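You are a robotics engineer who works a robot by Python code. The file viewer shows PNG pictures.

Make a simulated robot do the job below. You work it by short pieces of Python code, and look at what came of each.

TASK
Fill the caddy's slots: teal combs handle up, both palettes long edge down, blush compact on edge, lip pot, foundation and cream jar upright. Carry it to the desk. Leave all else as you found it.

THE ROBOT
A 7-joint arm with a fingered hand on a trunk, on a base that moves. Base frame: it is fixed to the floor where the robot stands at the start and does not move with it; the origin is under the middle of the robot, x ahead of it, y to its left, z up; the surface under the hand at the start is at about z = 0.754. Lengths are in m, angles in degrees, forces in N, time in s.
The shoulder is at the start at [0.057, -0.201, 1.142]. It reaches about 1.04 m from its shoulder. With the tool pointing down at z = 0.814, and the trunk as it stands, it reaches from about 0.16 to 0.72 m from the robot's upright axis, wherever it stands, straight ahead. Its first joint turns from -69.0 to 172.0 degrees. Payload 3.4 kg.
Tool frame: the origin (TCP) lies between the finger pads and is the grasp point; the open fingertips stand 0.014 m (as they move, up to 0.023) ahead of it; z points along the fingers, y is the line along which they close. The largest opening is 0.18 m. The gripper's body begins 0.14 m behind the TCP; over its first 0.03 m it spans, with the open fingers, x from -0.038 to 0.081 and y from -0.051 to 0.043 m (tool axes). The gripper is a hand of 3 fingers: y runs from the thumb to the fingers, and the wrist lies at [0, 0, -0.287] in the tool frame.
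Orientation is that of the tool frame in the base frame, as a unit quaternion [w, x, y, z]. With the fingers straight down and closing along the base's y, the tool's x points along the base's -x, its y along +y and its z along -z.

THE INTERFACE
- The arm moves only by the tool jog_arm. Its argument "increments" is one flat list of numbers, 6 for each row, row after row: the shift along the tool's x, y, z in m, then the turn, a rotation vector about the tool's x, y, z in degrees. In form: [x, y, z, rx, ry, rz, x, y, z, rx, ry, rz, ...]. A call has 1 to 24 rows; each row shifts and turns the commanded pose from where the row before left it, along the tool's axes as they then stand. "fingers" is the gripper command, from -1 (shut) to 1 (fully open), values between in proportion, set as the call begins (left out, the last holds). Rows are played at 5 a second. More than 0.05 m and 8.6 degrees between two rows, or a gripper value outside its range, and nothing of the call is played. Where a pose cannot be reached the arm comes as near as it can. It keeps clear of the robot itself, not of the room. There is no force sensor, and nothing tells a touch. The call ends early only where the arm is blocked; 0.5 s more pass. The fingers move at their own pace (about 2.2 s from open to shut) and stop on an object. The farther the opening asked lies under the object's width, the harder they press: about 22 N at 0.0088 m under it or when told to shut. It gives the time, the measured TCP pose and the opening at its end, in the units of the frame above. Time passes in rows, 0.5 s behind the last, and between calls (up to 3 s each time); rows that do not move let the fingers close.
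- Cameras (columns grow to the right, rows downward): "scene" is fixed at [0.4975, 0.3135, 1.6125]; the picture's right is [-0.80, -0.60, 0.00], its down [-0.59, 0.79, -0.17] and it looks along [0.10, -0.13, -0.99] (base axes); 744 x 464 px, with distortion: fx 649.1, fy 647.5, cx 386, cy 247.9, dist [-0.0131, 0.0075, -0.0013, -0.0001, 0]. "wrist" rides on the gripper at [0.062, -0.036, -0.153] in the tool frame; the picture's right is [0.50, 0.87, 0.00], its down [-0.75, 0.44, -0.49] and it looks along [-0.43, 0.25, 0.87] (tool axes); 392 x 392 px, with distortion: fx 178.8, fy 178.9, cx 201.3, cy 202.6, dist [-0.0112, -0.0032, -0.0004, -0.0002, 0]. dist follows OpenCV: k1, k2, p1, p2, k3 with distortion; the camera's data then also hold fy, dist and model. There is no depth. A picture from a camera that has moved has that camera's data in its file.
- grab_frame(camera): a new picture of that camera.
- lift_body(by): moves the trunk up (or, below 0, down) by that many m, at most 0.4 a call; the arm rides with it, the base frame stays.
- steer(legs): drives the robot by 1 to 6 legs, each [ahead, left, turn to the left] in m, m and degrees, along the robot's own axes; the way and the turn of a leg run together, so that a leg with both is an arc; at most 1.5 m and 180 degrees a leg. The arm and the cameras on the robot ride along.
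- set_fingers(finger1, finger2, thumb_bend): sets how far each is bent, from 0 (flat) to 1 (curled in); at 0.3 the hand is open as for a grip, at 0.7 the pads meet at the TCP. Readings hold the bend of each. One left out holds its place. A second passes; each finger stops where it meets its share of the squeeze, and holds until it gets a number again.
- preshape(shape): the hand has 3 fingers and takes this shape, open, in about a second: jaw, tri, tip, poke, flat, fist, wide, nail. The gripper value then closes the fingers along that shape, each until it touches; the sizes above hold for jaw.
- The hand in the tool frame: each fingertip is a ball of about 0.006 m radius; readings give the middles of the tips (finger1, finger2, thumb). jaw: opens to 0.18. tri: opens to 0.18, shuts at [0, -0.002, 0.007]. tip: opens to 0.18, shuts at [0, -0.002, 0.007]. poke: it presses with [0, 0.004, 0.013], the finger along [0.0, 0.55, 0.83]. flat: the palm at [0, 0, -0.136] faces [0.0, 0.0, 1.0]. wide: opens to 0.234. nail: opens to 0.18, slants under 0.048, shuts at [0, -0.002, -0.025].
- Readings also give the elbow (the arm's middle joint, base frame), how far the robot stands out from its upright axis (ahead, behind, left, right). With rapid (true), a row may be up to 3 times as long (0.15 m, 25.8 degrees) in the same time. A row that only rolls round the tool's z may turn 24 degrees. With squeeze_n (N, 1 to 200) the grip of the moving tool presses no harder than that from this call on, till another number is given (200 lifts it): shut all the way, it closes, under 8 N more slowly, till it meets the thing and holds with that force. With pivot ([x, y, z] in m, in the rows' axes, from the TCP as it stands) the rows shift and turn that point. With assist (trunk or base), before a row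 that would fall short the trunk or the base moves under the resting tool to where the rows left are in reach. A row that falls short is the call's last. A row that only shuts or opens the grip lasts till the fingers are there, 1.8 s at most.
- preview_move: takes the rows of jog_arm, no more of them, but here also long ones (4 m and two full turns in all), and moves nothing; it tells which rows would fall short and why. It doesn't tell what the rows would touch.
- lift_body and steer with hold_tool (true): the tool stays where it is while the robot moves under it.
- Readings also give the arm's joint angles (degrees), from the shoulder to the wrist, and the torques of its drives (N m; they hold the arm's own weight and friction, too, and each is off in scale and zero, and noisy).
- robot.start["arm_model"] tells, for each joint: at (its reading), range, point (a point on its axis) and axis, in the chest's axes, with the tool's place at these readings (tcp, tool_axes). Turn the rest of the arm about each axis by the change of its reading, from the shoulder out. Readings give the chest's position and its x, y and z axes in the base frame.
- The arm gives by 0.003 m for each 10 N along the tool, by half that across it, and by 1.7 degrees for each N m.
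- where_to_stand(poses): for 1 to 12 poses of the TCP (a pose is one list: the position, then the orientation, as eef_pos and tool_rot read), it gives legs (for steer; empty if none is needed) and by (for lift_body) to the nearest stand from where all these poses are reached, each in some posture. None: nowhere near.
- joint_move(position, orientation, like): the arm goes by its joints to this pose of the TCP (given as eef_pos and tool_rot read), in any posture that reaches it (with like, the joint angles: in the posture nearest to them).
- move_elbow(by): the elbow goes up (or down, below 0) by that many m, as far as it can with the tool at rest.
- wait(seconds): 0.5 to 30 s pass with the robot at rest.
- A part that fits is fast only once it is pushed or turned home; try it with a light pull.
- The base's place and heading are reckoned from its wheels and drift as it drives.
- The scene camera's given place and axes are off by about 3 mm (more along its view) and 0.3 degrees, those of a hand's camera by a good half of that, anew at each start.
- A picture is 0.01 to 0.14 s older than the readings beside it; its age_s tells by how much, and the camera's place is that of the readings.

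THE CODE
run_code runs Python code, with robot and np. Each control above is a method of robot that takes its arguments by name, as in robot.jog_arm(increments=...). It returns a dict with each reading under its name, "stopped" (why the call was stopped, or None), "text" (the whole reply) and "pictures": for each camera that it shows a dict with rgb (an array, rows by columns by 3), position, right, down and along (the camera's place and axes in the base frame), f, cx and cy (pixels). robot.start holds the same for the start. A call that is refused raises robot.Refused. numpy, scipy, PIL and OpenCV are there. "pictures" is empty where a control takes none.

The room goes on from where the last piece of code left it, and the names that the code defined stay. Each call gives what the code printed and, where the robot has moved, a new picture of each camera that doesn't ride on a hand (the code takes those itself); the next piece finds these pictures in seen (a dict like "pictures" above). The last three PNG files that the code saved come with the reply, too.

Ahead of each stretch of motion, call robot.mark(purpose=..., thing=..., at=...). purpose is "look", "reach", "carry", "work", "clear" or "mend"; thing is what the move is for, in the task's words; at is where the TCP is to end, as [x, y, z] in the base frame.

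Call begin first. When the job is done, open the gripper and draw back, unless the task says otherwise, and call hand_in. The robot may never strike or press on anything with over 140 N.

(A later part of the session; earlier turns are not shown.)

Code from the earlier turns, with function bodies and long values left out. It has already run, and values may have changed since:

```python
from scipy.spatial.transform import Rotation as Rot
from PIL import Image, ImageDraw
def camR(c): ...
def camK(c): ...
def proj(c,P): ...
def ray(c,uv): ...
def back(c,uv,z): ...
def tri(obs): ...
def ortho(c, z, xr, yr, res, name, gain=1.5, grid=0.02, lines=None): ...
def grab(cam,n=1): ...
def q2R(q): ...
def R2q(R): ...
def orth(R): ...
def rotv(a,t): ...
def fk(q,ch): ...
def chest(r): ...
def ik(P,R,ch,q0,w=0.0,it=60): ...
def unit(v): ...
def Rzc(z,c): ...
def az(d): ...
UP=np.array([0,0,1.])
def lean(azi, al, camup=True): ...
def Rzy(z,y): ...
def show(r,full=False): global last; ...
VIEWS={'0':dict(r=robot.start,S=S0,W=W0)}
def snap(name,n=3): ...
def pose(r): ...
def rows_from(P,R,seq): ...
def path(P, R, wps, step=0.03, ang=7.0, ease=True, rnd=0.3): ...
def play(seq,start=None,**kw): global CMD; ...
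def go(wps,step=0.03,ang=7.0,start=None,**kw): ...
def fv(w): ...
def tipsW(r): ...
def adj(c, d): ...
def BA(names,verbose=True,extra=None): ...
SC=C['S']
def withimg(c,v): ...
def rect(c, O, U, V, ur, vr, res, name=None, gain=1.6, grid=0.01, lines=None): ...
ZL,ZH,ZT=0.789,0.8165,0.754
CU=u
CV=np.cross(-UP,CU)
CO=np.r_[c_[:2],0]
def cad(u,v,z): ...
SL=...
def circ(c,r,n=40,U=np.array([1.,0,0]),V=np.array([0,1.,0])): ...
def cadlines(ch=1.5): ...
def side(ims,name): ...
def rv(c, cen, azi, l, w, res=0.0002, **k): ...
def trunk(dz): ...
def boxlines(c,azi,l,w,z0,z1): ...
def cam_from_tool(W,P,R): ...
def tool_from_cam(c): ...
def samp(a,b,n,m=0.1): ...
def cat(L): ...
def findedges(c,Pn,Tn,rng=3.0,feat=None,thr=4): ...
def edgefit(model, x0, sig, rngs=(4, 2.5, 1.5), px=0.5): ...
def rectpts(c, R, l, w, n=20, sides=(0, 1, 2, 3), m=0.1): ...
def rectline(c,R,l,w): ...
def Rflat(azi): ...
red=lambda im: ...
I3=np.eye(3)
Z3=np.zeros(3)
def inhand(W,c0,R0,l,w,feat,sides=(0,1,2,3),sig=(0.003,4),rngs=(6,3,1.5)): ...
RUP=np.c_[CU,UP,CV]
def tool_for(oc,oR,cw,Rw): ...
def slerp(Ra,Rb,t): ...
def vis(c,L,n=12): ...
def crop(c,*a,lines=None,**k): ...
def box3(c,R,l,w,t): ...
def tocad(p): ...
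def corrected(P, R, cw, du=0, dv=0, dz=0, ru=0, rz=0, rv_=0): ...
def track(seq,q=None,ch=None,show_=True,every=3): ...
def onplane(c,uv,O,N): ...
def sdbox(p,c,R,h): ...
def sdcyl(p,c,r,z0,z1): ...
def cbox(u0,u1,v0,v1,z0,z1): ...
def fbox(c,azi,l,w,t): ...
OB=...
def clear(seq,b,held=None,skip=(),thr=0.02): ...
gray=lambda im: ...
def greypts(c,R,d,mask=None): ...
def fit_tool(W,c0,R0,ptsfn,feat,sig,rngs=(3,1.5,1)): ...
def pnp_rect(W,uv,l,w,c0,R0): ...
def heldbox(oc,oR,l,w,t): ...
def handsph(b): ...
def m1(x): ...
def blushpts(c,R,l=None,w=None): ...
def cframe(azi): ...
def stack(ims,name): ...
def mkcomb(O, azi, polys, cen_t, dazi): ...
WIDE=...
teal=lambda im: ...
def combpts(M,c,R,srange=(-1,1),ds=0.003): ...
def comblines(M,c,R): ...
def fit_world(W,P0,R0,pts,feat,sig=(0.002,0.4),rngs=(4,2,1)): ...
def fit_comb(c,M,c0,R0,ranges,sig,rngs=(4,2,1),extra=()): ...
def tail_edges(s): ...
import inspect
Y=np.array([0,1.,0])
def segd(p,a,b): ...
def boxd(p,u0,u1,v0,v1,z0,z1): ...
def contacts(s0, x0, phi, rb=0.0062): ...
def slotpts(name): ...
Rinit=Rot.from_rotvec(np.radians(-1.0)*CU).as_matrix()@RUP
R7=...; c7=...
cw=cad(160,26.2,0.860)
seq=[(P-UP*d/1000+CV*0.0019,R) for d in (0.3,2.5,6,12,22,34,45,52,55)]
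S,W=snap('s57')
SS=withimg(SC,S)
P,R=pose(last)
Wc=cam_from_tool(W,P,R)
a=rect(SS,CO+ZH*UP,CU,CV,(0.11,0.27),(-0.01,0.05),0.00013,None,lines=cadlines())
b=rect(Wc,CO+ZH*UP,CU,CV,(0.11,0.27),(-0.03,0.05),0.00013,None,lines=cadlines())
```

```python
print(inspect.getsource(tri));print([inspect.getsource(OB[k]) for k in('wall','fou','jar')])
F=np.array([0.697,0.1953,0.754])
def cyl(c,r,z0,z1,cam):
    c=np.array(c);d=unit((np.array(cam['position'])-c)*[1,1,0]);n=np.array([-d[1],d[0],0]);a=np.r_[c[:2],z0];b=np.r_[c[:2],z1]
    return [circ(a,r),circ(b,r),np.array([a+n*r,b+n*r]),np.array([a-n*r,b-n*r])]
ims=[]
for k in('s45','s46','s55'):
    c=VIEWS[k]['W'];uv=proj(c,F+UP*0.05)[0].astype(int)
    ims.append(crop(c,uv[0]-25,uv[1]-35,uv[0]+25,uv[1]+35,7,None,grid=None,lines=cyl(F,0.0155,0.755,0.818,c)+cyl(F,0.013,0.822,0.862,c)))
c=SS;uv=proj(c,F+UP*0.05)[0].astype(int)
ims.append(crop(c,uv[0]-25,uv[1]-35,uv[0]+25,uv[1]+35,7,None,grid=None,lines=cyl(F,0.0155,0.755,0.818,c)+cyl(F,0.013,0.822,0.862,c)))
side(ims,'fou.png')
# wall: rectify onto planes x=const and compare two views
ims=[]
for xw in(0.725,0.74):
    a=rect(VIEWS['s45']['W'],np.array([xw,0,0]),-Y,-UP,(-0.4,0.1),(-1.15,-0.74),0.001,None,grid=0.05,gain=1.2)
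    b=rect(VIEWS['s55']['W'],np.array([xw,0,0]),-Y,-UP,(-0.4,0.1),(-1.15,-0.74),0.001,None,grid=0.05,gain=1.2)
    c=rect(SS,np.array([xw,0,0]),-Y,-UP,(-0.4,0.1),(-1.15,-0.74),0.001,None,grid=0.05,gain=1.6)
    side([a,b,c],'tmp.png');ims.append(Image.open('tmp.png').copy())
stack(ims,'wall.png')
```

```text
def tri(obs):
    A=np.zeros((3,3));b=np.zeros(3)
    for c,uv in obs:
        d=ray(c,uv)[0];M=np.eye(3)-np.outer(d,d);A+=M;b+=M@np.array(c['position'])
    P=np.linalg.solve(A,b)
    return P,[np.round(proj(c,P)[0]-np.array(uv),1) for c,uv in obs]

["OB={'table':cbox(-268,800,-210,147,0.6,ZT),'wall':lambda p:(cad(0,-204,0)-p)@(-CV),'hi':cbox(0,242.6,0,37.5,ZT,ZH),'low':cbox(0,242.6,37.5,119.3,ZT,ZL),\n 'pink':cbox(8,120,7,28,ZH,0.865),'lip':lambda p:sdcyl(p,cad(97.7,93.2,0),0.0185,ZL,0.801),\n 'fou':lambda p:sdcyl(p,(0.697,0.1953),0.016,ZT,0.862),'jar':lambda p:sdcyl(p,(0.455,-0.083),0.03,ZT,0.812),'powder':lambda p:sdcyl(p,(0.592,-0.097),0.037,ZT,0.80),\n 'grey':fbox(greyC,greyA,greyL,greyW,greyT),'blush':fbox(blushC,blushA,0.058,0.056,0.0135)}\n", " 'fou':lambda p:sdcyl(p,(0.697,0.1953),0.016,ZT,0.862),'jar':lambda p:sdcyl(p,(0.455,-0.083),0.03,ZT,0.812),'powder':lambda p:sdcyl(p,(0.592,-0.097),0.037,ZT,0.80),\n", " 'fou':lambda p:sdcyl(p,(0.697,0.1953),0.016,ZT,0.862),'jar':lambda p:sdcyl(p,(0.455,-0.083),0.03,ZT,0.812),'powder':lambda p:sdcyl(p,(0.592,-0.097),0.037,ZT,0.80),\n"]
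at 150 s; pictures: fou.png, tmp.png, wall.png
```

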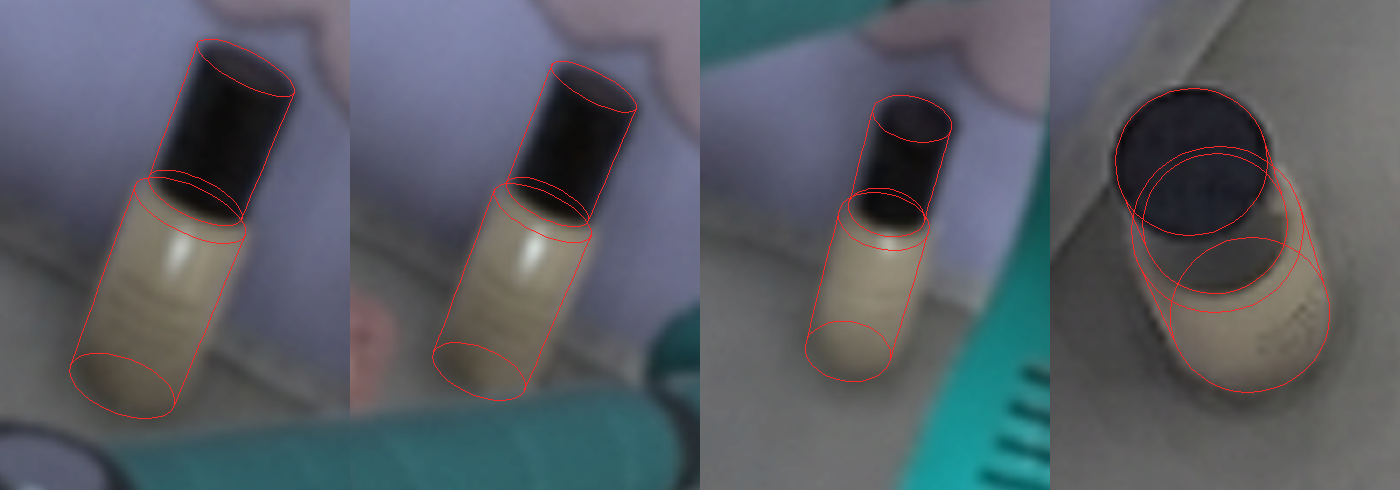

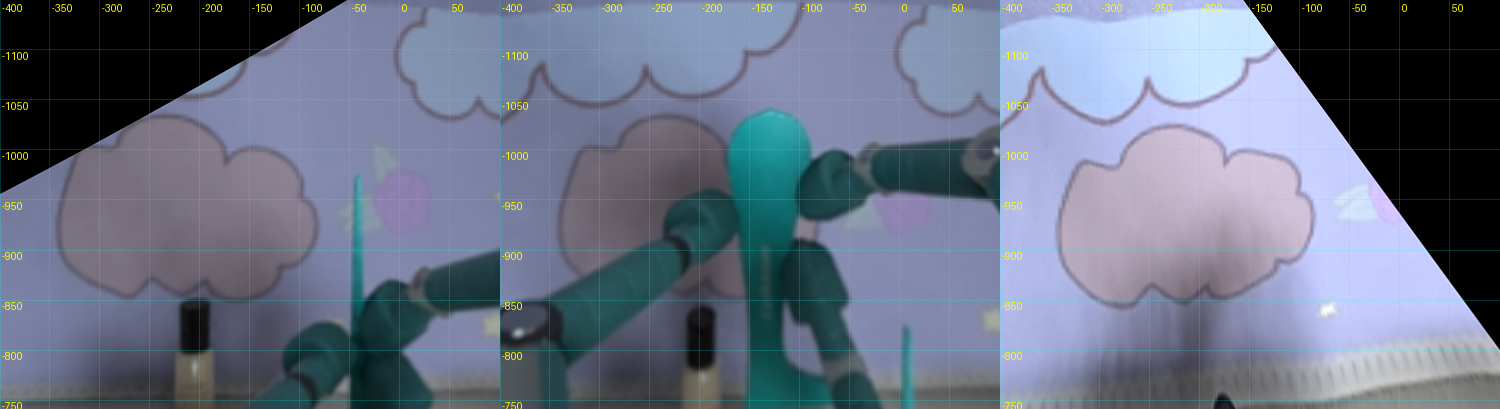

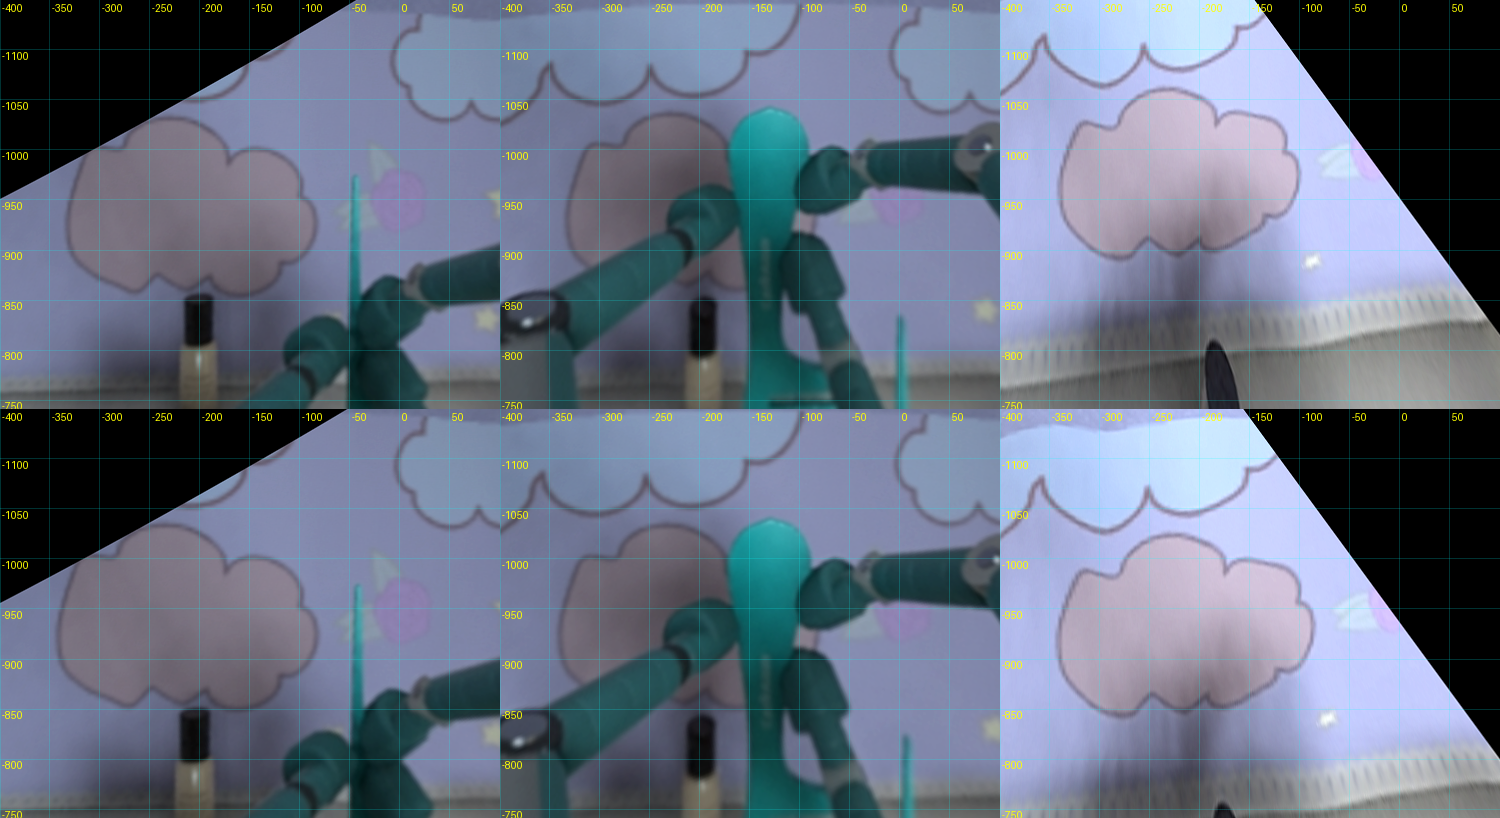

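```python
OB['wall']=lambda p:(cad(0,-213,0)-p)@(-CV)
OB['wide']=lambda p:np.minimum(boxd(p,136,190,13,22,0.76,0.87),boxd(p,132,174,8,27,0.87,0.977))
OB['tail']=lambda p:np.minimum(boxd(p,203,232,13,21,0.76,0.88),boxd(p,202,214,9,20,0.88,0.976))
def leanT(al):
    z=-CV*np.sin(np.radians(al))-UP*np.cos(np.radians(al));return Rzy(z,-CV)
Rf=leanT(15);print(R2q(Rf))
Pf=np.array([0.697,0.1953,0.843])-0.007*Rf[:,2]
Pa=Pf-Rf[:,2]*0.012+UP*0.036
P,R=pose(last)
Pb=P-R[:,2]*0.042+UP*0.002
s1=[(P,R),(P,R),(P-R[:,2]*0.008,R),(P-R[:,2]*0.025+UP*0.001,R),(Pb,R)]
for wp in ([(Pb+np.array([-0.003,0.06,0.005]),0.1),(np.array([0.50,0.255,0.935]),0.35),(np.array([0.61,0.235,0.93]),0.78)],):
    wps=[(p,slerp(R,Rf,t)) for p,t in wp]+[(Pa+np.array([-0.008,0.003,0.015]),slerp(R,Rf,0.98)),(Pa,Rf)]
    s2=path(Pb,R,wps,step=0.04,ang=8);print(len(s2))
    clear(s2,[0.59]*3,thr=0.04)
    print(robot.preview_move(increments=rows_from(P,R,s1[2:]+s2+[(Pf,Rf)])[:144])['text'])
clear([(Pa,Rf),(Pf,Rf)],[0.6]*3,thr=0.04)
Pz=cad(141,62.2,0.843+0.006)-0.007*Rf[:,2]
clear([(Pz+UP*d,Rf) for d in (0,0.02,0.04,0.06,0.1)],[0.62]*3,thr=0.04)
```

```text
[np.float64(0.09070355973634671), np.float64(0.688961936906167), np.float64(0.7129476577134094), np.float64(0.09386133978705413)]
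16
clear: {'wall': (np.float64(13.1), 15, 'pad1'), 'pink': (np.float64(30.4), 4, 'pad1'), 'fou': (np.float64(19.5), 15, 'pad2'), 'wide': (np.float64(-4.4), 8, 'mid1')}
every row is in reach
fingertips at the last pose, as now bent (base frame): [[0.702, 0.207, 0.846], [0.701, 0.186, 0.846], [0.67, 0.194, 0.836]]
clear: {'wall': (np.float64(11.0), 1, 'pad1'), 'fou': (np.float64(5.8), 1, 'tip2')}
clear: {'hi': (np.float64(27.1), 0, 'pad0'), 'pink': (np.float64(7.5), 0, 'pad0'), 'lip': (np.float64(36.3), 0, 'pad2'), 'greyin': (np.float64(16.5), 0, 'pad0'), 'tail': (np.float64(22.3), 0, 'mid1'), 'wide': (np.float64(8.5), 1, 'pad1')}
at 150 s; pictures: scene
```

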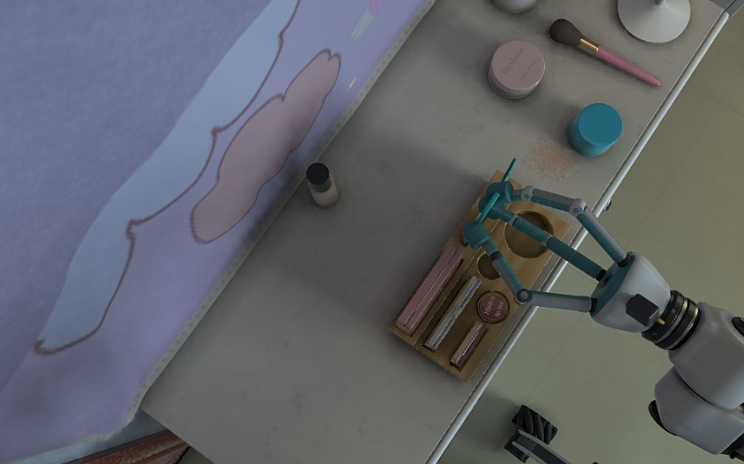

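```python
cands=[[(Pb+np.array([0,0.055,0.02]),0.06),(np.array([0.51,0.25,0.985]),0.25),(np.array([0.61,0.235,0.975]),0.68)],
       [(Pb+np.array([0,0.06,0.015]),0.06),(np.array([0.51,0.27,0.96]),0.3),(np.array([0.61,0.26,0.96]),0.75)],
       [(Pb+np.array([0,0.05,0.025]),0.05),(np.array([0.52,0.24,1.0]),0.22),(np.array([0.62,0.225,0.99]),0.62)]]
out=[]
for wp in cands:
    wps=[(p,slerp(R,Rf,t)) for p,t in wp]+[(Pa+np.array([-0.008,0.003,0.02]),slerp(R,Rf,0.98)),(Pa,Rf)]
    s2=path(Pb,R,wps,step=0.04,ang=8);print(len(s2));out.append(s2)
    clear(s2,[0.59]*3,thr=0.04)
    print(robot.preview_move(increments=rows_from(P,R,s1[2:]+s2+[(Pf,Rf)])[:144])['text'])
```

```text
17
clear: {'wall': (np.float64(13.1), 16, 'pad1'), 'fou': (np.float64(19.5), 16, 'pad2'), 'tail': (np.float64(39.0), 0, 'pad0'), 'wide': (np.float64(4.2), 7, 'mid1')}
every row is in reach
fingertips at the last pose, as now bent (base frame): [[0.701, 0.207, 0.846], [0.701, 0.186, 0.846], [0.67, 0.194, 0.836]]
17
clear: {'wall': (np.float64(13.1), 16, 'pad1'), 'fou': (np.float64(19.5), 16, 'pad2'), 'tail': (np.float64(39.8), 0, 'pad0'), 'wide': (np.float64(13.5), 1, 'pad0')}
every row is in reach
fingertips at the last pose, as now bent (base frame): [[0.702, 0.207, 0.846], [0.702, 0.186, 0.846], [0.671, 0.194, 0.837]]
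17
clear: {'wall': (np.float64(13.1), 16, 'pad1'), 'fou': (np.float64(19.5), 16, 'pad2'), 'tail': (np.float64(38.0), 0, 'pad0'), 'wide': (np.float64(4.8), 6, 'mid1')}
every row is in reach
fingertips at the last pose, as now bent (base frame): [[0.701, 0.207, 0.846], [0.701, 0.186, 0.846], [0.67, 0.194, 0.836]]
at 150 s; pictures: scene
```

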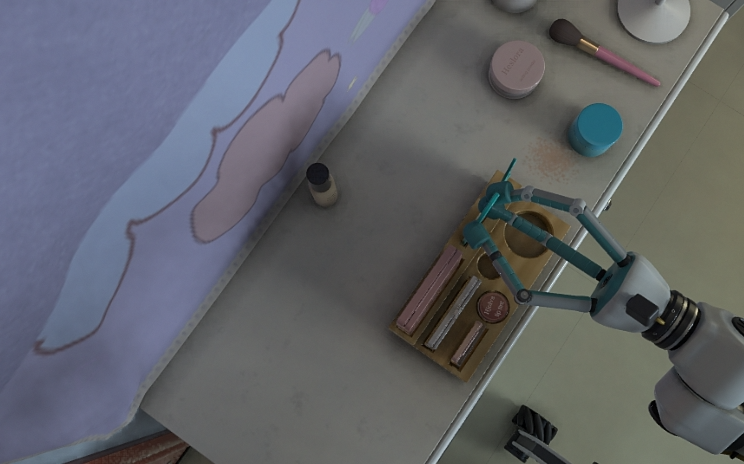

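```python
Pb=P-R[:,2]*0.048+UP*0.002
s1=[(P,R),(P,R),(P-R[:,2]*0.008,R),(P-R[:,2]*0.028+UP*0.001,R),(Pb,R)]
wp=[(Pb+np.array([-0.002,0.065,0.015]),0.07),(np.array([0.51,0.28,0.965]),0.33),(np.array([0.61,0.265,0.96]),0.77)]
wps=[(p,slerp(R,Rf,t)) for p,t in wp]+[(Pa+np.array([-0.008,0.004,0.02]),slerp(R,Rf,0.98)),(Pa,Rf)]
s2=path(Pb,R,wps,step=0.04,ang=8);print(len(s2))
clear(s2[:4],[0.59]*3,thr=0.04);clear(s2[4:],[0.59]*3,thr=0.04)
t=robot.preview_move(increments=rows_from(P,R,s1[2:]+s2+[(Pf,Rf)])[:144])['text'];print(t)
if 'every row is in reach' in t:
    robot.mark(purpose='clear',thing='teal wide comb',at=[float(x) for x in Pb.round(3)])
    r=play(s1,start=(P,R),fingers=fv(0.052))
    S,W=snap('s58')
    robot.mark(purpose='reach',thing='foundation',at=[float(x) for x in Pf.round(3)])
    r=play(s2,start=(Pb,R))
    S,W=snap('s59');SS=withimg(SC,S);P,R=pose(last);Wc=cam_from_tool(W,P,R)
    crop(VIEWS['s58']['W'],80,80,300,320,4,'w58.png')
    crop(Wc,140,130,260,260,7,'w59.png',lines=cyl(F,0.0155,0.755,0.818,Wc)+cyl(F,0.013,0.822,0.862,Wc))
```

```text
17
clear: {'wide': (np.float64(21.3), 1, 'pad0')}
clear: {'wall': (np.float64(13.1), 12, 'pad1'), 'fou': (np.float64(19.5), 12, 'pad2'), 'wide': (np.float64(25.4), 4, 'mid1')}
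every row is in reach
fingertips at the last pose, as now bent (base frame): [[0.702, 0.207, 0.846], [0.701, 0.186, 0.846], [0.67, 0.194, 0.836]]
t 152.6 pos [0.4562, 0.1199, 0.9317] q [-0.084, 0.71, -0.043, 0.698] w 0.0524 stopped None
  joints [-25.4, 15.3, 1.0, 123.2, -21.8, -6.8, 135.7] elbow [-0.1915, 0.1231, 0.8947] base [-0.0746, 0.4254, -0.1]
  bend [0.58, 0.59, 0.58] tips [[0.0276, 0.0161, 0.0073], [-0.0283, 0.0168, 0.0074], [0.0002, -0.0336, 0.0068]]
  err mm [-0.4 -1.1 -0.4] deg [ 0.08  0.01 -0.08] rows 5
t 157.1 pos [0.6923, 0.1938, 0.898] q [0.091, 0.689, 0.712, 0.095] w 0.0527 stopped None
  joints [73.3, 32.1, -69.2, 76.0, 62.4, -84.1, 37.9] elbow [0.2783, 0.0436, 1.1441] base [-0.0745, 0.4254, -0.1]
  bend [0.58, 0.59, 0.58] tips [[0.0276, 0.0161, 0.0073], [-0.0283, 0.0168, 0.0074], [0.0002, -0.0336, 0.0068]]
  err mm [ 0.2 -1.3  0.6] deg [ 0.08 -0.12 -0.07] rows 17
at 157 s; pictures: scene, w58.png, w59.png
```

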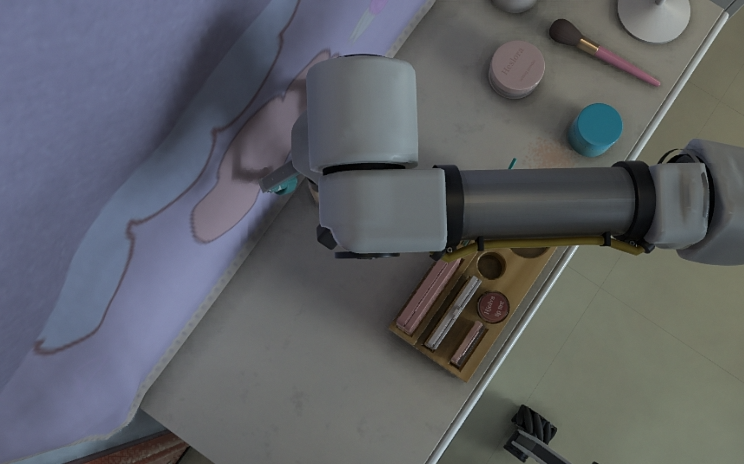

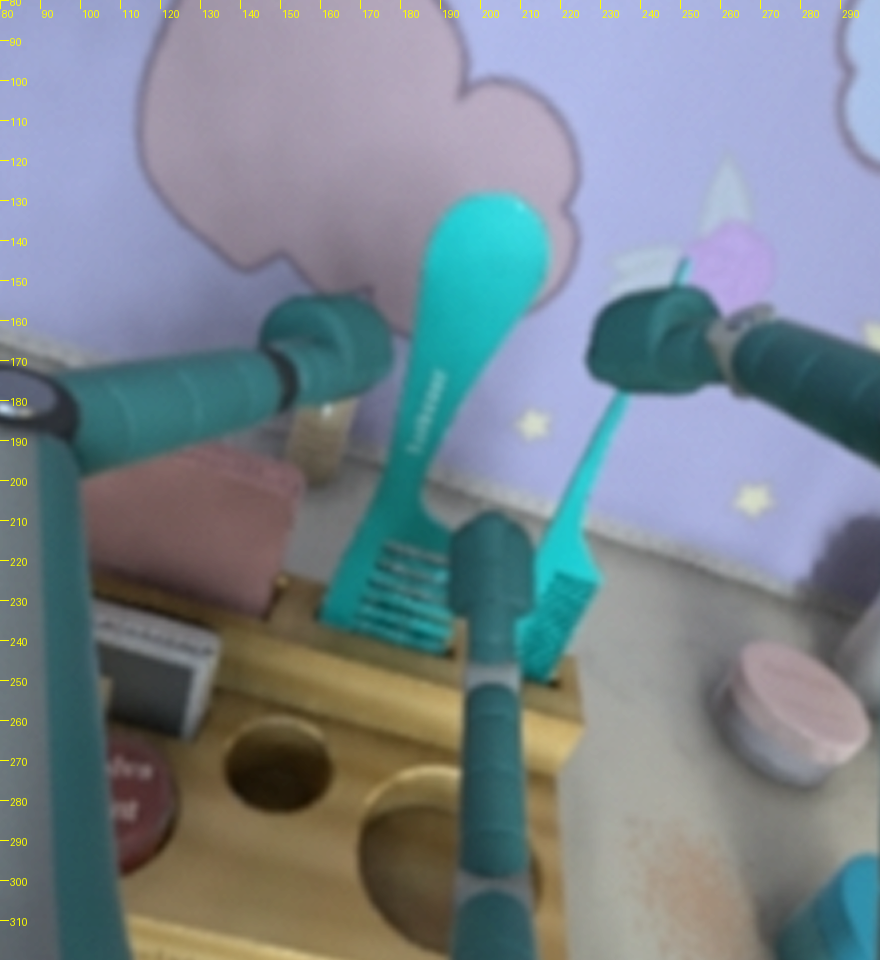

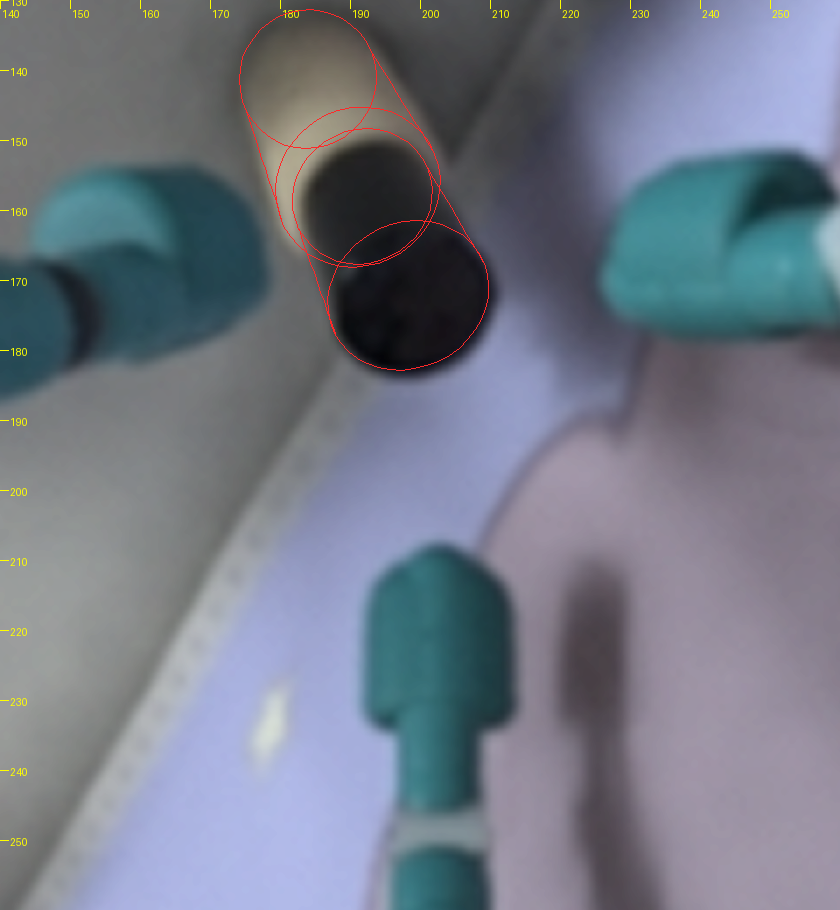

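```python
ctop=back(Wc,(198.8,172.7),0.862);print(ctop, back(Wc,proj(Wc,[0.697,0.1953,0.862])[0]+[0.9,0.9],0.862))
ctop=back(Wc,proj(Wc,[0.697,0.1953,0.862])[0]+[0.9,0.9],0.862)
Pf=np.r_[ctop[:2],0.843]-0.007*Rf[:,2]
seq=[(P+(Pf-P)*np.array([a,a,b]),Rf) for a,b in((0.45,0.17),(0.9,0.45),(1,0.74),(1,0.93),(1,1))]
r=play(seq,start=(P,R),fingers=fv(0.044))
S,W=snap('s60');P,R=pose(last);Wc=cam_from_tool(W,P,R);F=np.r_[ctop[:2],0.754]
a=crop(Wc,140,110,260,260,6,None,lines=cyl(F,0.0155,0.755,0.818,Wc)+cyl(F,0.013,0.822,0.862,Wc))
print(tipsW(r),np.linalg.norm(tipsW(r)[:,:2]-F[:2],axis=1))
a.save('w60.png')
```

```text
[0.6974 0.1954 0.862 ] [0.6985 0.1948 0.862 ]
t 158.8 pos [0.6955, 0.195, 0.8499] q [0.091, 0.689, 0.712, 0.095] w 0.0432 stopped None
  joints [70.0, 30.5, -70.0, 72.4, 60.2, -79.7, 36.8] elbow [0.2817, 0.0544, 1.1225] base [-0.0745, 0.4254, -0.1]
  bend [0.61, 0.6, 0.6] tips [[0.0237, 0.0143, 0.0069], [-0.0239, 0.0145, 0.0074], [-0.0004, -0.0276, 0.0067]]
  err mm [-1.2  0.3  0.1] deg [ 0.08 -0.12 -0.07] rows 5
[[0.7103 0.2192 0.847 ]
 [0.7122 0.1716 0.8465]
 [0.6706 0.1938 0.8362]] [0.0271 0.0269 0.0279]
at 159 s; pictures: scene, w60.png
```

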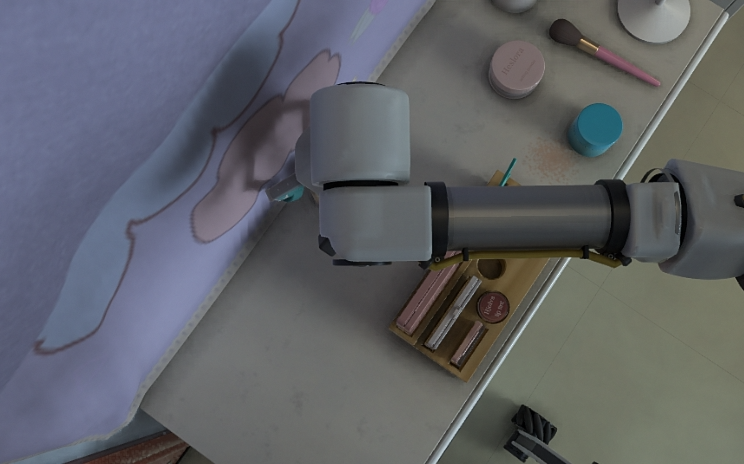

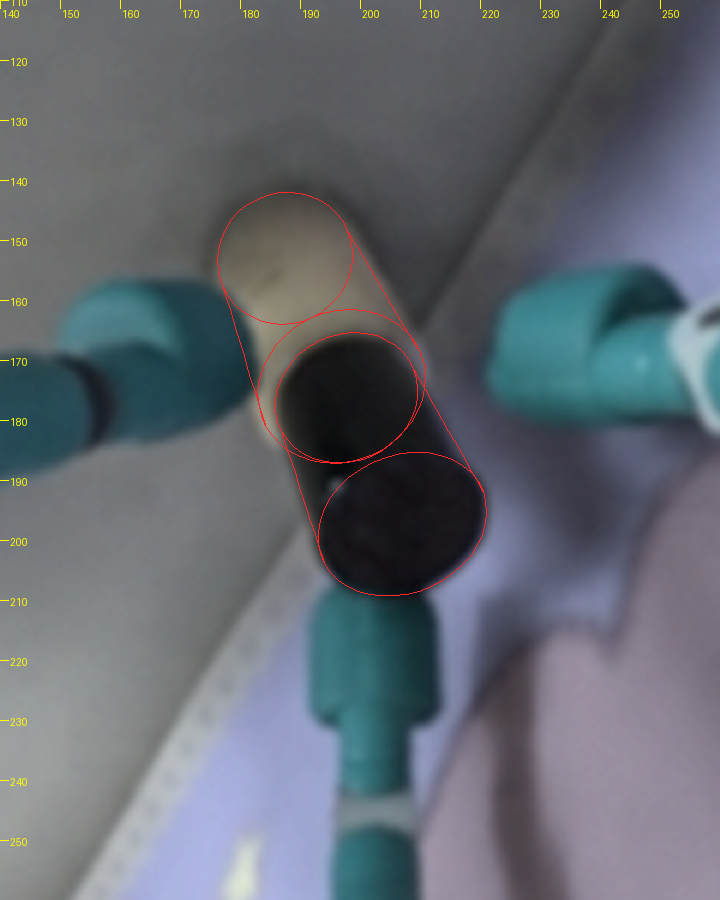

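```python
r=robot.jog_arm(increments=[0]*6,fingers=-1,squeeze_n=12);show(r)
S,W=snap('s61');P,R=pose(last);Wc=cam_from_tool(W,P,R)
b=crop(Wc,140,110,260,260,5,None,lines=cyl(F,0.0155,0.755,0.818,Wc)+cyl(F,0.013,0.822,0.862,Wc))
Pg_,Rg_=P,R
FL=[(L-P)@R for L in cyl(F,0.0155,0.755,0.818,Wc)+cyl(F,0.013,0.822,0.862,Wc)]
if 0.018<r['gripper_width']<0.032:
    robot.mark(purpose='carry',thing='foundation',at=[0.461,0.146,0.856])
    r=play([(P+np.array(d),R) for d in([0,0,0.004],[-0.002,0,0.014],[-0.007,0.001,0.03],[-0.012,0.002,0.04])],start=(P,R))
    S,W=snap('s62');P,R=pose(last)
    c=crop(cam_from_tool(W,Z3,I3),140,110,260,260,5,None,lines=FL)
    side([b,c],'w62.png')
else:b.save('w61.png')
```

```text
t 160.2 pos [0.6953, 0.1947, 0.8499] q [0.09, 0.689, 0.712, 0.094] w 0.0258 stopped None
  joints [70.0, 30.6, -70.0, 72.5, 60.2, -79.8, 36.8] elbow [0.2817, 0.0544, 1.1225] base [-0.0745, 0.4254, -0.1]
  bend [0.64, 0.65, 0.64] tips [[0.0167, 0.0091, 0.0075], [-0.0154, 0.0078, 0.0069], [0.0001, -0.0175, 0.0077]]
t 161.5 pos [0.6842, 0.1992, 0.8905] q [0.092, 0.689, 0.712, 0.094] w 0.0254 stopped None
  joints [71.5, 32.8, -68.2, 78.5, 61.1, -84.5, 39.2] elbow [0.2763, 0.0398, 1.1301] base [-0.0745, 0.4254, -0.1]
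  bend [0.64, 0.65, 0.64] tips [[0.0161, 0.0097, 0.0062], [-0.0149, 0.0087, 0.0073], [-0.0003, -0.0172, 0.006]]
  err mm [0.9 2.5 0.6] deg [-0.16 -0.16 -0.02] rows 4
at 162 s; pictures: scene, w62.png
```

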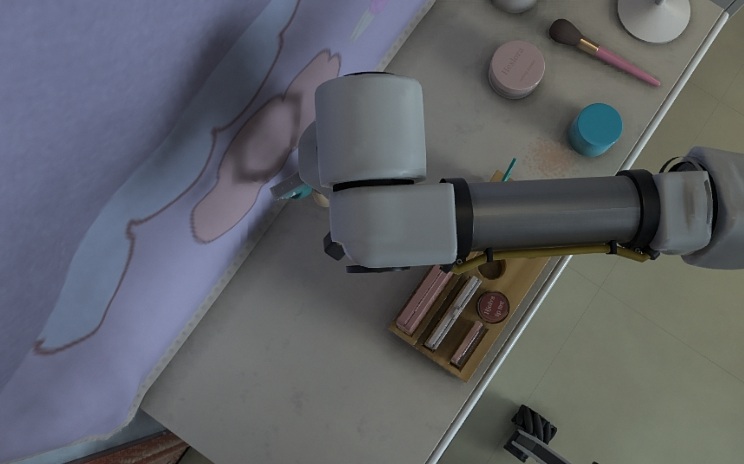

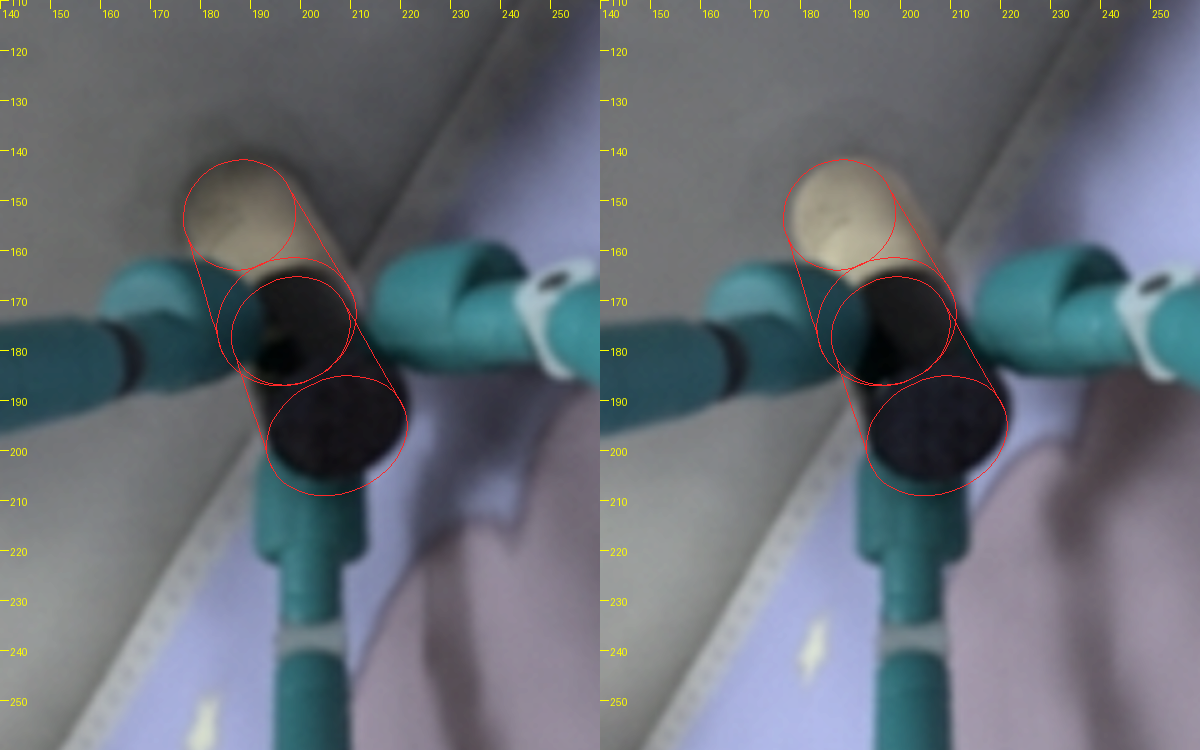

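```python
ct=cam_from_tool(W,Z3,I3)
ob=Rg_.T@(np.r_[F[:2],0.755]-Pg_);ot=Rg_.T@(np.r_[F[:2],0.862]-Pg_)
def shift_px(p,d):
    uv=proj(ct,p)[0]+d;rr=ray(ct,uv)[0];n=Rg_.T@UP;o=np.array(ct['position']);return o+rr*((p-o)@n)/(rr@n)
ob2=shift_px(ob,[1.3,-0.5]);ot2=shift_px(ot,[0.7,-3]);print((Rg_@(ob2-ob))*1000,(Rg_@(ot2-ot))*1000)
axf=unit(ot2-ob2)
D=Rot.align_vectors([UP],[Rf@axf])[0].as_matrix();Rh=D@Rf
cw=cad(141,62.2,ZL+0.02);Ph=cw-Rh@ob2;print(Ph,R2q(Rh))
held=np.array([ob2+0.0155*(Rg_.T@az(a))+axf*h for a in range(0,360,45) for h in(0,0.03,0.06)])
OBs=dict(OB);OB.pop('fou',None)
wps=[(np.array([0.625,0.21,0.965]),Rf),(np.array([0.52,0.222,0.995]),slerp(Rf,Rh,0.5)),(np.array([0.455,0.185,0.985]),Rh),(Ph+np.array([-0.004,0.002,0.04]),Rh),(Ph,Rh)]
seq=path(P,R,wps,step=0.032,ang=7);print(len(seq))
clear(seq,last['bend'],held,thr=0.04)
t=robot.preview_move(increments=rows_from(P,R,seq+[(Ph-UP*0.048,Rh)])[:144])['text'];print(t)
for p_,r_ in seq:print((p_+r_@ob2).round(3))
```

```text
[1.2378 1.4395 0.    ] [-1.2207  2.9751  0.    ]
[0.4608 0.1434 0.9039] [np.float64(0.07686982412788165), np.float64(0.6907127114436653), np.float64(0.7132124299427497), np.float64(0.09129627683452748)]
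13
clear: {'wall': (np.float64(35.2), 0, 'pad0'), 'hi': (np.float64(9.2), 12, 'held'), 'low': (np.float64(19.6), 12, 'held'), 'pink': (np.float64(25.1), 12, 'held'), 'lip': (np.float64(21.2), 12, 'held'), 'greyin': (np.float64(14.3), 11, 'held'), 'tail': (np.float64(23.3), 12, 'mid1'), 'wide': (np.float64(12.2), 12, 'pad1')}
every row is in reach
fingertips at the last pose, as now bent (base frame): [[0.471, 0.157, 0.851], [0.471, 0.126, 0.851], [0.445, 0.141, 0.846]]
[0.679 0.203 0.814]
[0.661 0.206 0.842]
[0.64  0.21  0.864]
[0.615 0.214 0.877]
[0.584 0.219 0.889]
[0.552 0.223 0.897]
[0.521 0.224 0.9  ]
[0.486 0.214 0.898]
[0.459 0.194 0.892]
[0.458 0.171 0.879]
[0.459 0.149 0.852]
[0.461 0.147 0.823]
[0.463 0.146 0.809]
at 162 s; pictures: scene
```

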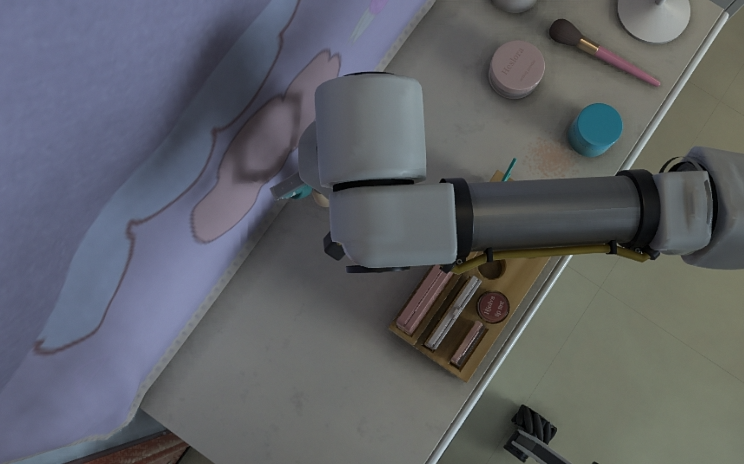

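```python
r=play(seq,start=(P,R))
S,W=snap('s63');SS=withimg(SC,S);P,R=pose(last);Wc=cam_from_tool(W,P,R)
def fl(c,b,ax):
    U=unit(np.cross(ax,[0,1,0]));V=np.cross(ax,U);d=unit(np.cross(ax,np.array(c['position'])-b));o=[]
    for r_,h0,h1 in((0.0155,0,0.063),(0.013,0.067,0.107)):
        a_,b_=b+ax*h0,b+ax*h1;o+=[circ(a_,r_,U=U,V=V),circ(b_,r_,U=U,V=V),np.array([a_+d*r_,b_+d*r_]),np.array([a_-d*r_,b_-d*r_])]
    return o
side([crop(Wc,130,100,260,240,6,None,lines=fl(Wc,P+R@ob2,R@axf)+cadlines()),crop(SS,440,200,540,320,7,None,lines=fl(SS,P+R@ob2,R@axf)+cadlines())],'f63.png')
rect(Wc,CO+ZL*UP,CU,CV,(0.09,0.2),(0.02,0.11),0.00012,'r63.png',lines=cadlines())
```

```text
t 164.7 pos [0.4593, 0.1419, 0.9041] q [0.076, 0.689, 0.715, 0.09] w 0.0255 stopped None
  joints [58.2, 63.9, -62.3, 126.8, 65.7, -87.8, 56.1] elbow [0.1235, -0.1063, 1.1488] base [-0.0746, 0.4254, -0.1]
  bend [0.64, 0.65, 0.64] tips [[0.0162, 0.0102, 0.007], [-0.0135, 0.0083, 0.007], [-0.0003, -0.0172, 0.006]]
  err mm [-1.5 -1.5  0.2] deg [-0.07  0.17  0.28] rows 13
at 165 s; pictures: scene, f63.png, r63.png
```

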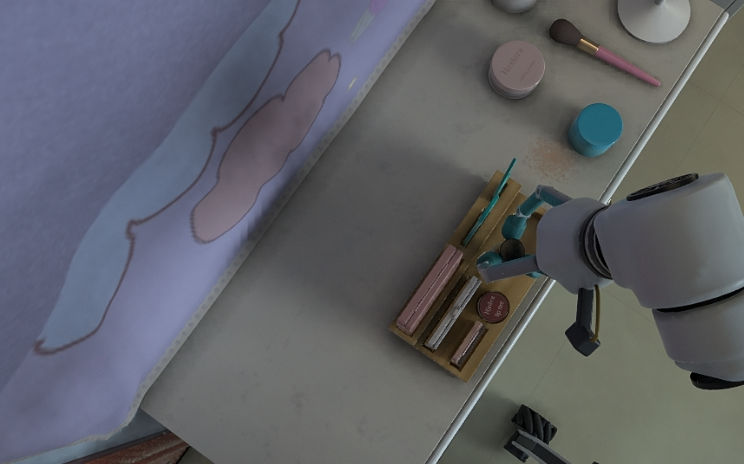

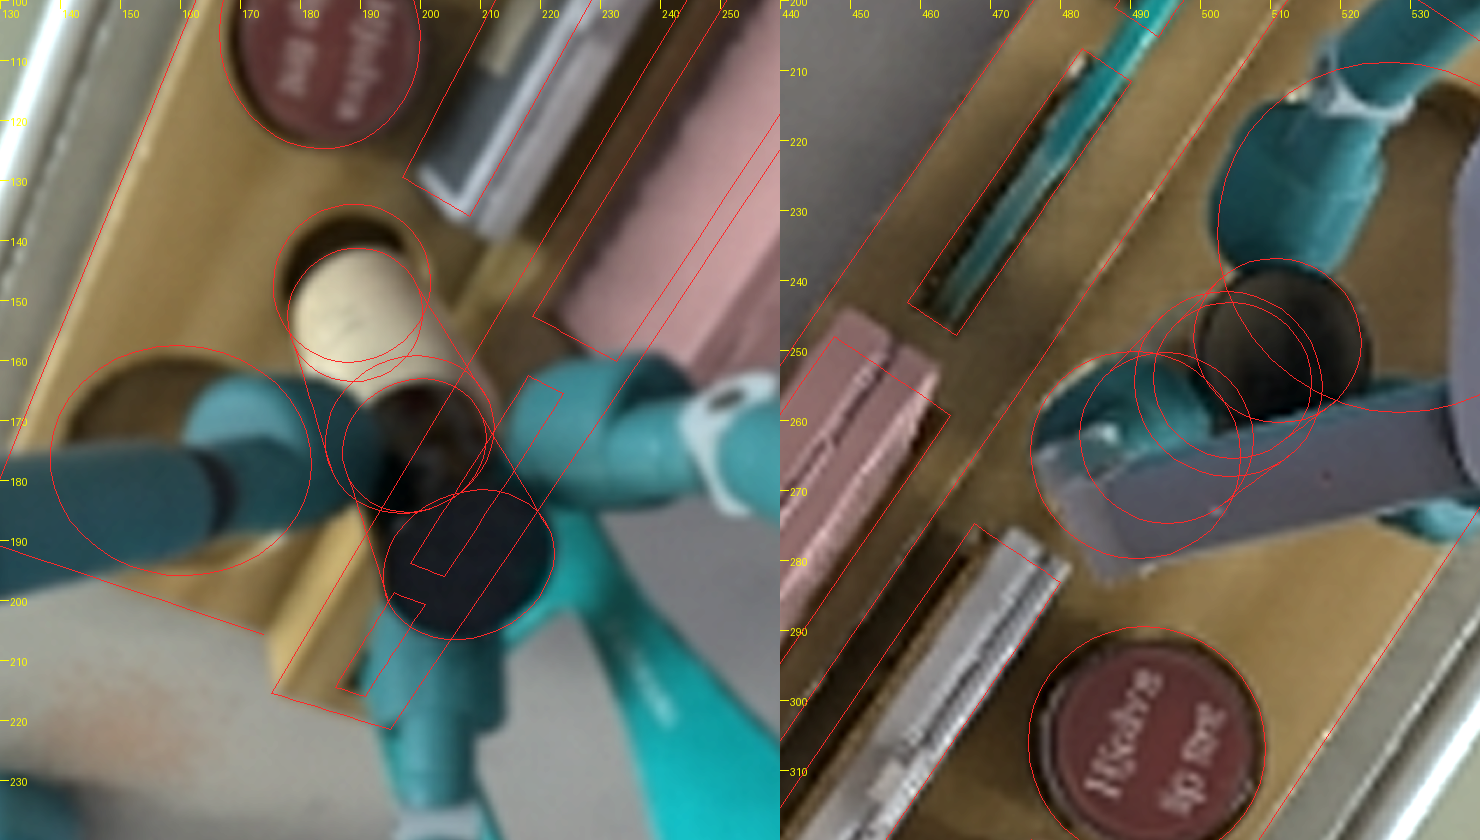

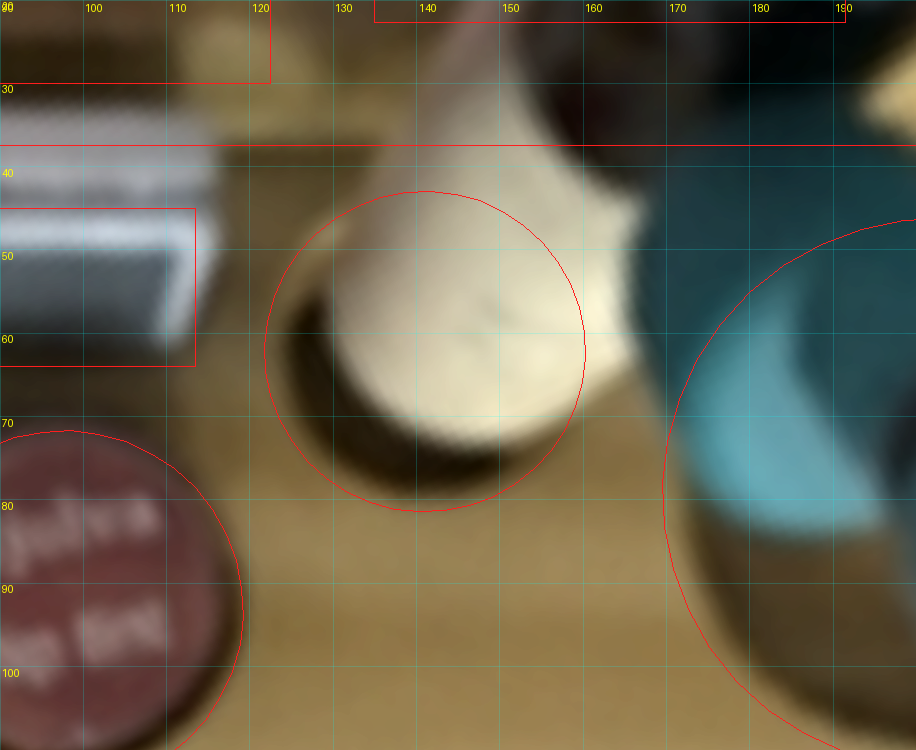

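```python
b=tocad(P+R@ob2);print(b,R@axf)
du,dv=141.7-b[0],61.2-b[1];print(du,dv)
cw=P+R@ob2
seq=[corrected(P,R,cw,du=du*t,dv=dv*t,dz=dz) for t,dz in((0.7,-5),(1,-13),(1,-18))]
r=play(seq,start=(P,R))
S,W=snap('s64');SS=withimg(SC,S);P,R=pose(last);Wc=cam_from_tool(W,P,R)
print(tocad(P+R@ob2))
rect(Wc,CO+ZL*UP,CU,CV,(0.09,0.2),(0.02,0.11),0.00012,'r64.png',lines=cadlines())
```

```text
[142.5183  64.031    0.8091] [0.003  0.0012 1.    ]
-0.8183056702273745 -2.830991427048403
t 166.1 pos [0.4621, 0.1429, 0.8862] q [0.076, 0.689, 0.715, 0.09] w 0.0255 stopped None
  joints [56.5, 63.3, -63.3, 125.6, 63.4, -86.1, 55.8] elbow [0.1234, -0.1075, 1.1395] base [-0.0745, 0.4254, -0.1]
  bend [0.64, 0.65, 0.64] tips [[0.016, 0.0096, 0.007], [-0.0145, 0.009, 0.0068], [-0.0003, -0.0172, 0.006]]
  err mm [-0.   0.1  0.1] deg [0. 0. 0.] rows 3
[141.6147  61.1984   0.7912]
at 166 s; pictures: scene, r64.png
```

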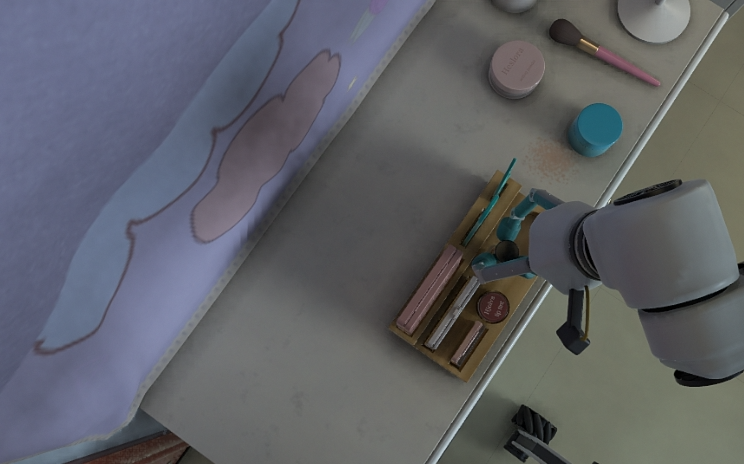

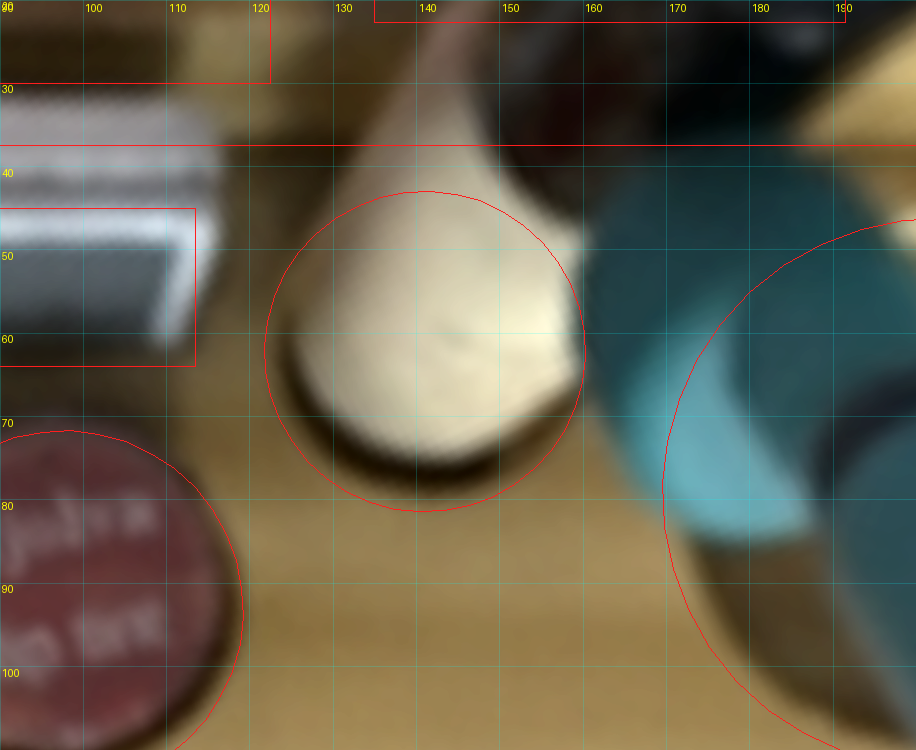

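```python
tq0=np.array(last['joint torques'])
seq=[(P-UP*d/1000+CV*0.0003,R) for d in (3,8,16,23,27.5,29.5)]
r=play(seq,start=(P,R));print(np.array(r['joint torques'])-tq0)
S,W=snap('s65');SS=withimg(SC,S);P,R=pose(last);Wc=cam_from_tool(W,P,R)
print(tocad(P+R@ob2))
side([crop(VIEWS['s64']['W'],130,100,260,240,5,None,lines=None),crop(Wc,130,100,260,240,5,None,lines=fl(Wc,P+R@ob2,R@axf))],'f65.png')
# the cream jar
J=np.array([0.455,-0.083,0.754]);ims=[]
for c in (SS,VIEWS['s46']['W'],VIEWS['s45']['W'],VIEWS['s63']['W'],W):
    uv=proj(c,J+UP*0.03)[0].astype(int);print(uv)
    ims.append(crop(c,uv[0]-40,uv[1]-40,uv[0]+40,uv[1]+40,4,None,grid=None,lines=cyl(J,0.029,0.755,0.812,c)))
side(ims,'jar.png')
```

```text
t 167.8 pos [0.4635, 0.143, 0.857] q [0.076, 0.689, 0.715, 0.089] w 0.0259 stopped None
  joints [53.8, 62.6, -64.6, 124.0, 60.2, -83.3, 55.4] elbow [0.1198, -0.1047, 1.129] base [-0.0745, 0.4254, -0.1]
  bend [0.64, 0.65, 0.64] tips [[0.016, 0.0096, 0.007], [-0.0145, 0.009, 0.0068], [-0.0003, -0.0172, 0.006]]
  err mm [1.7 0.1 0.3] deg [-0.08  0.08 -0.01] rows 6
[ 0.    1.13  0.09  0.66 -0.08  0.16 -0.01]
[141.6942  59.9309   0.762 ]
[594 133]
[243 310]
[255 344]
[126 246]
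[122 266]
at 168 s; pictures: scene, f65.png, jar.png
```

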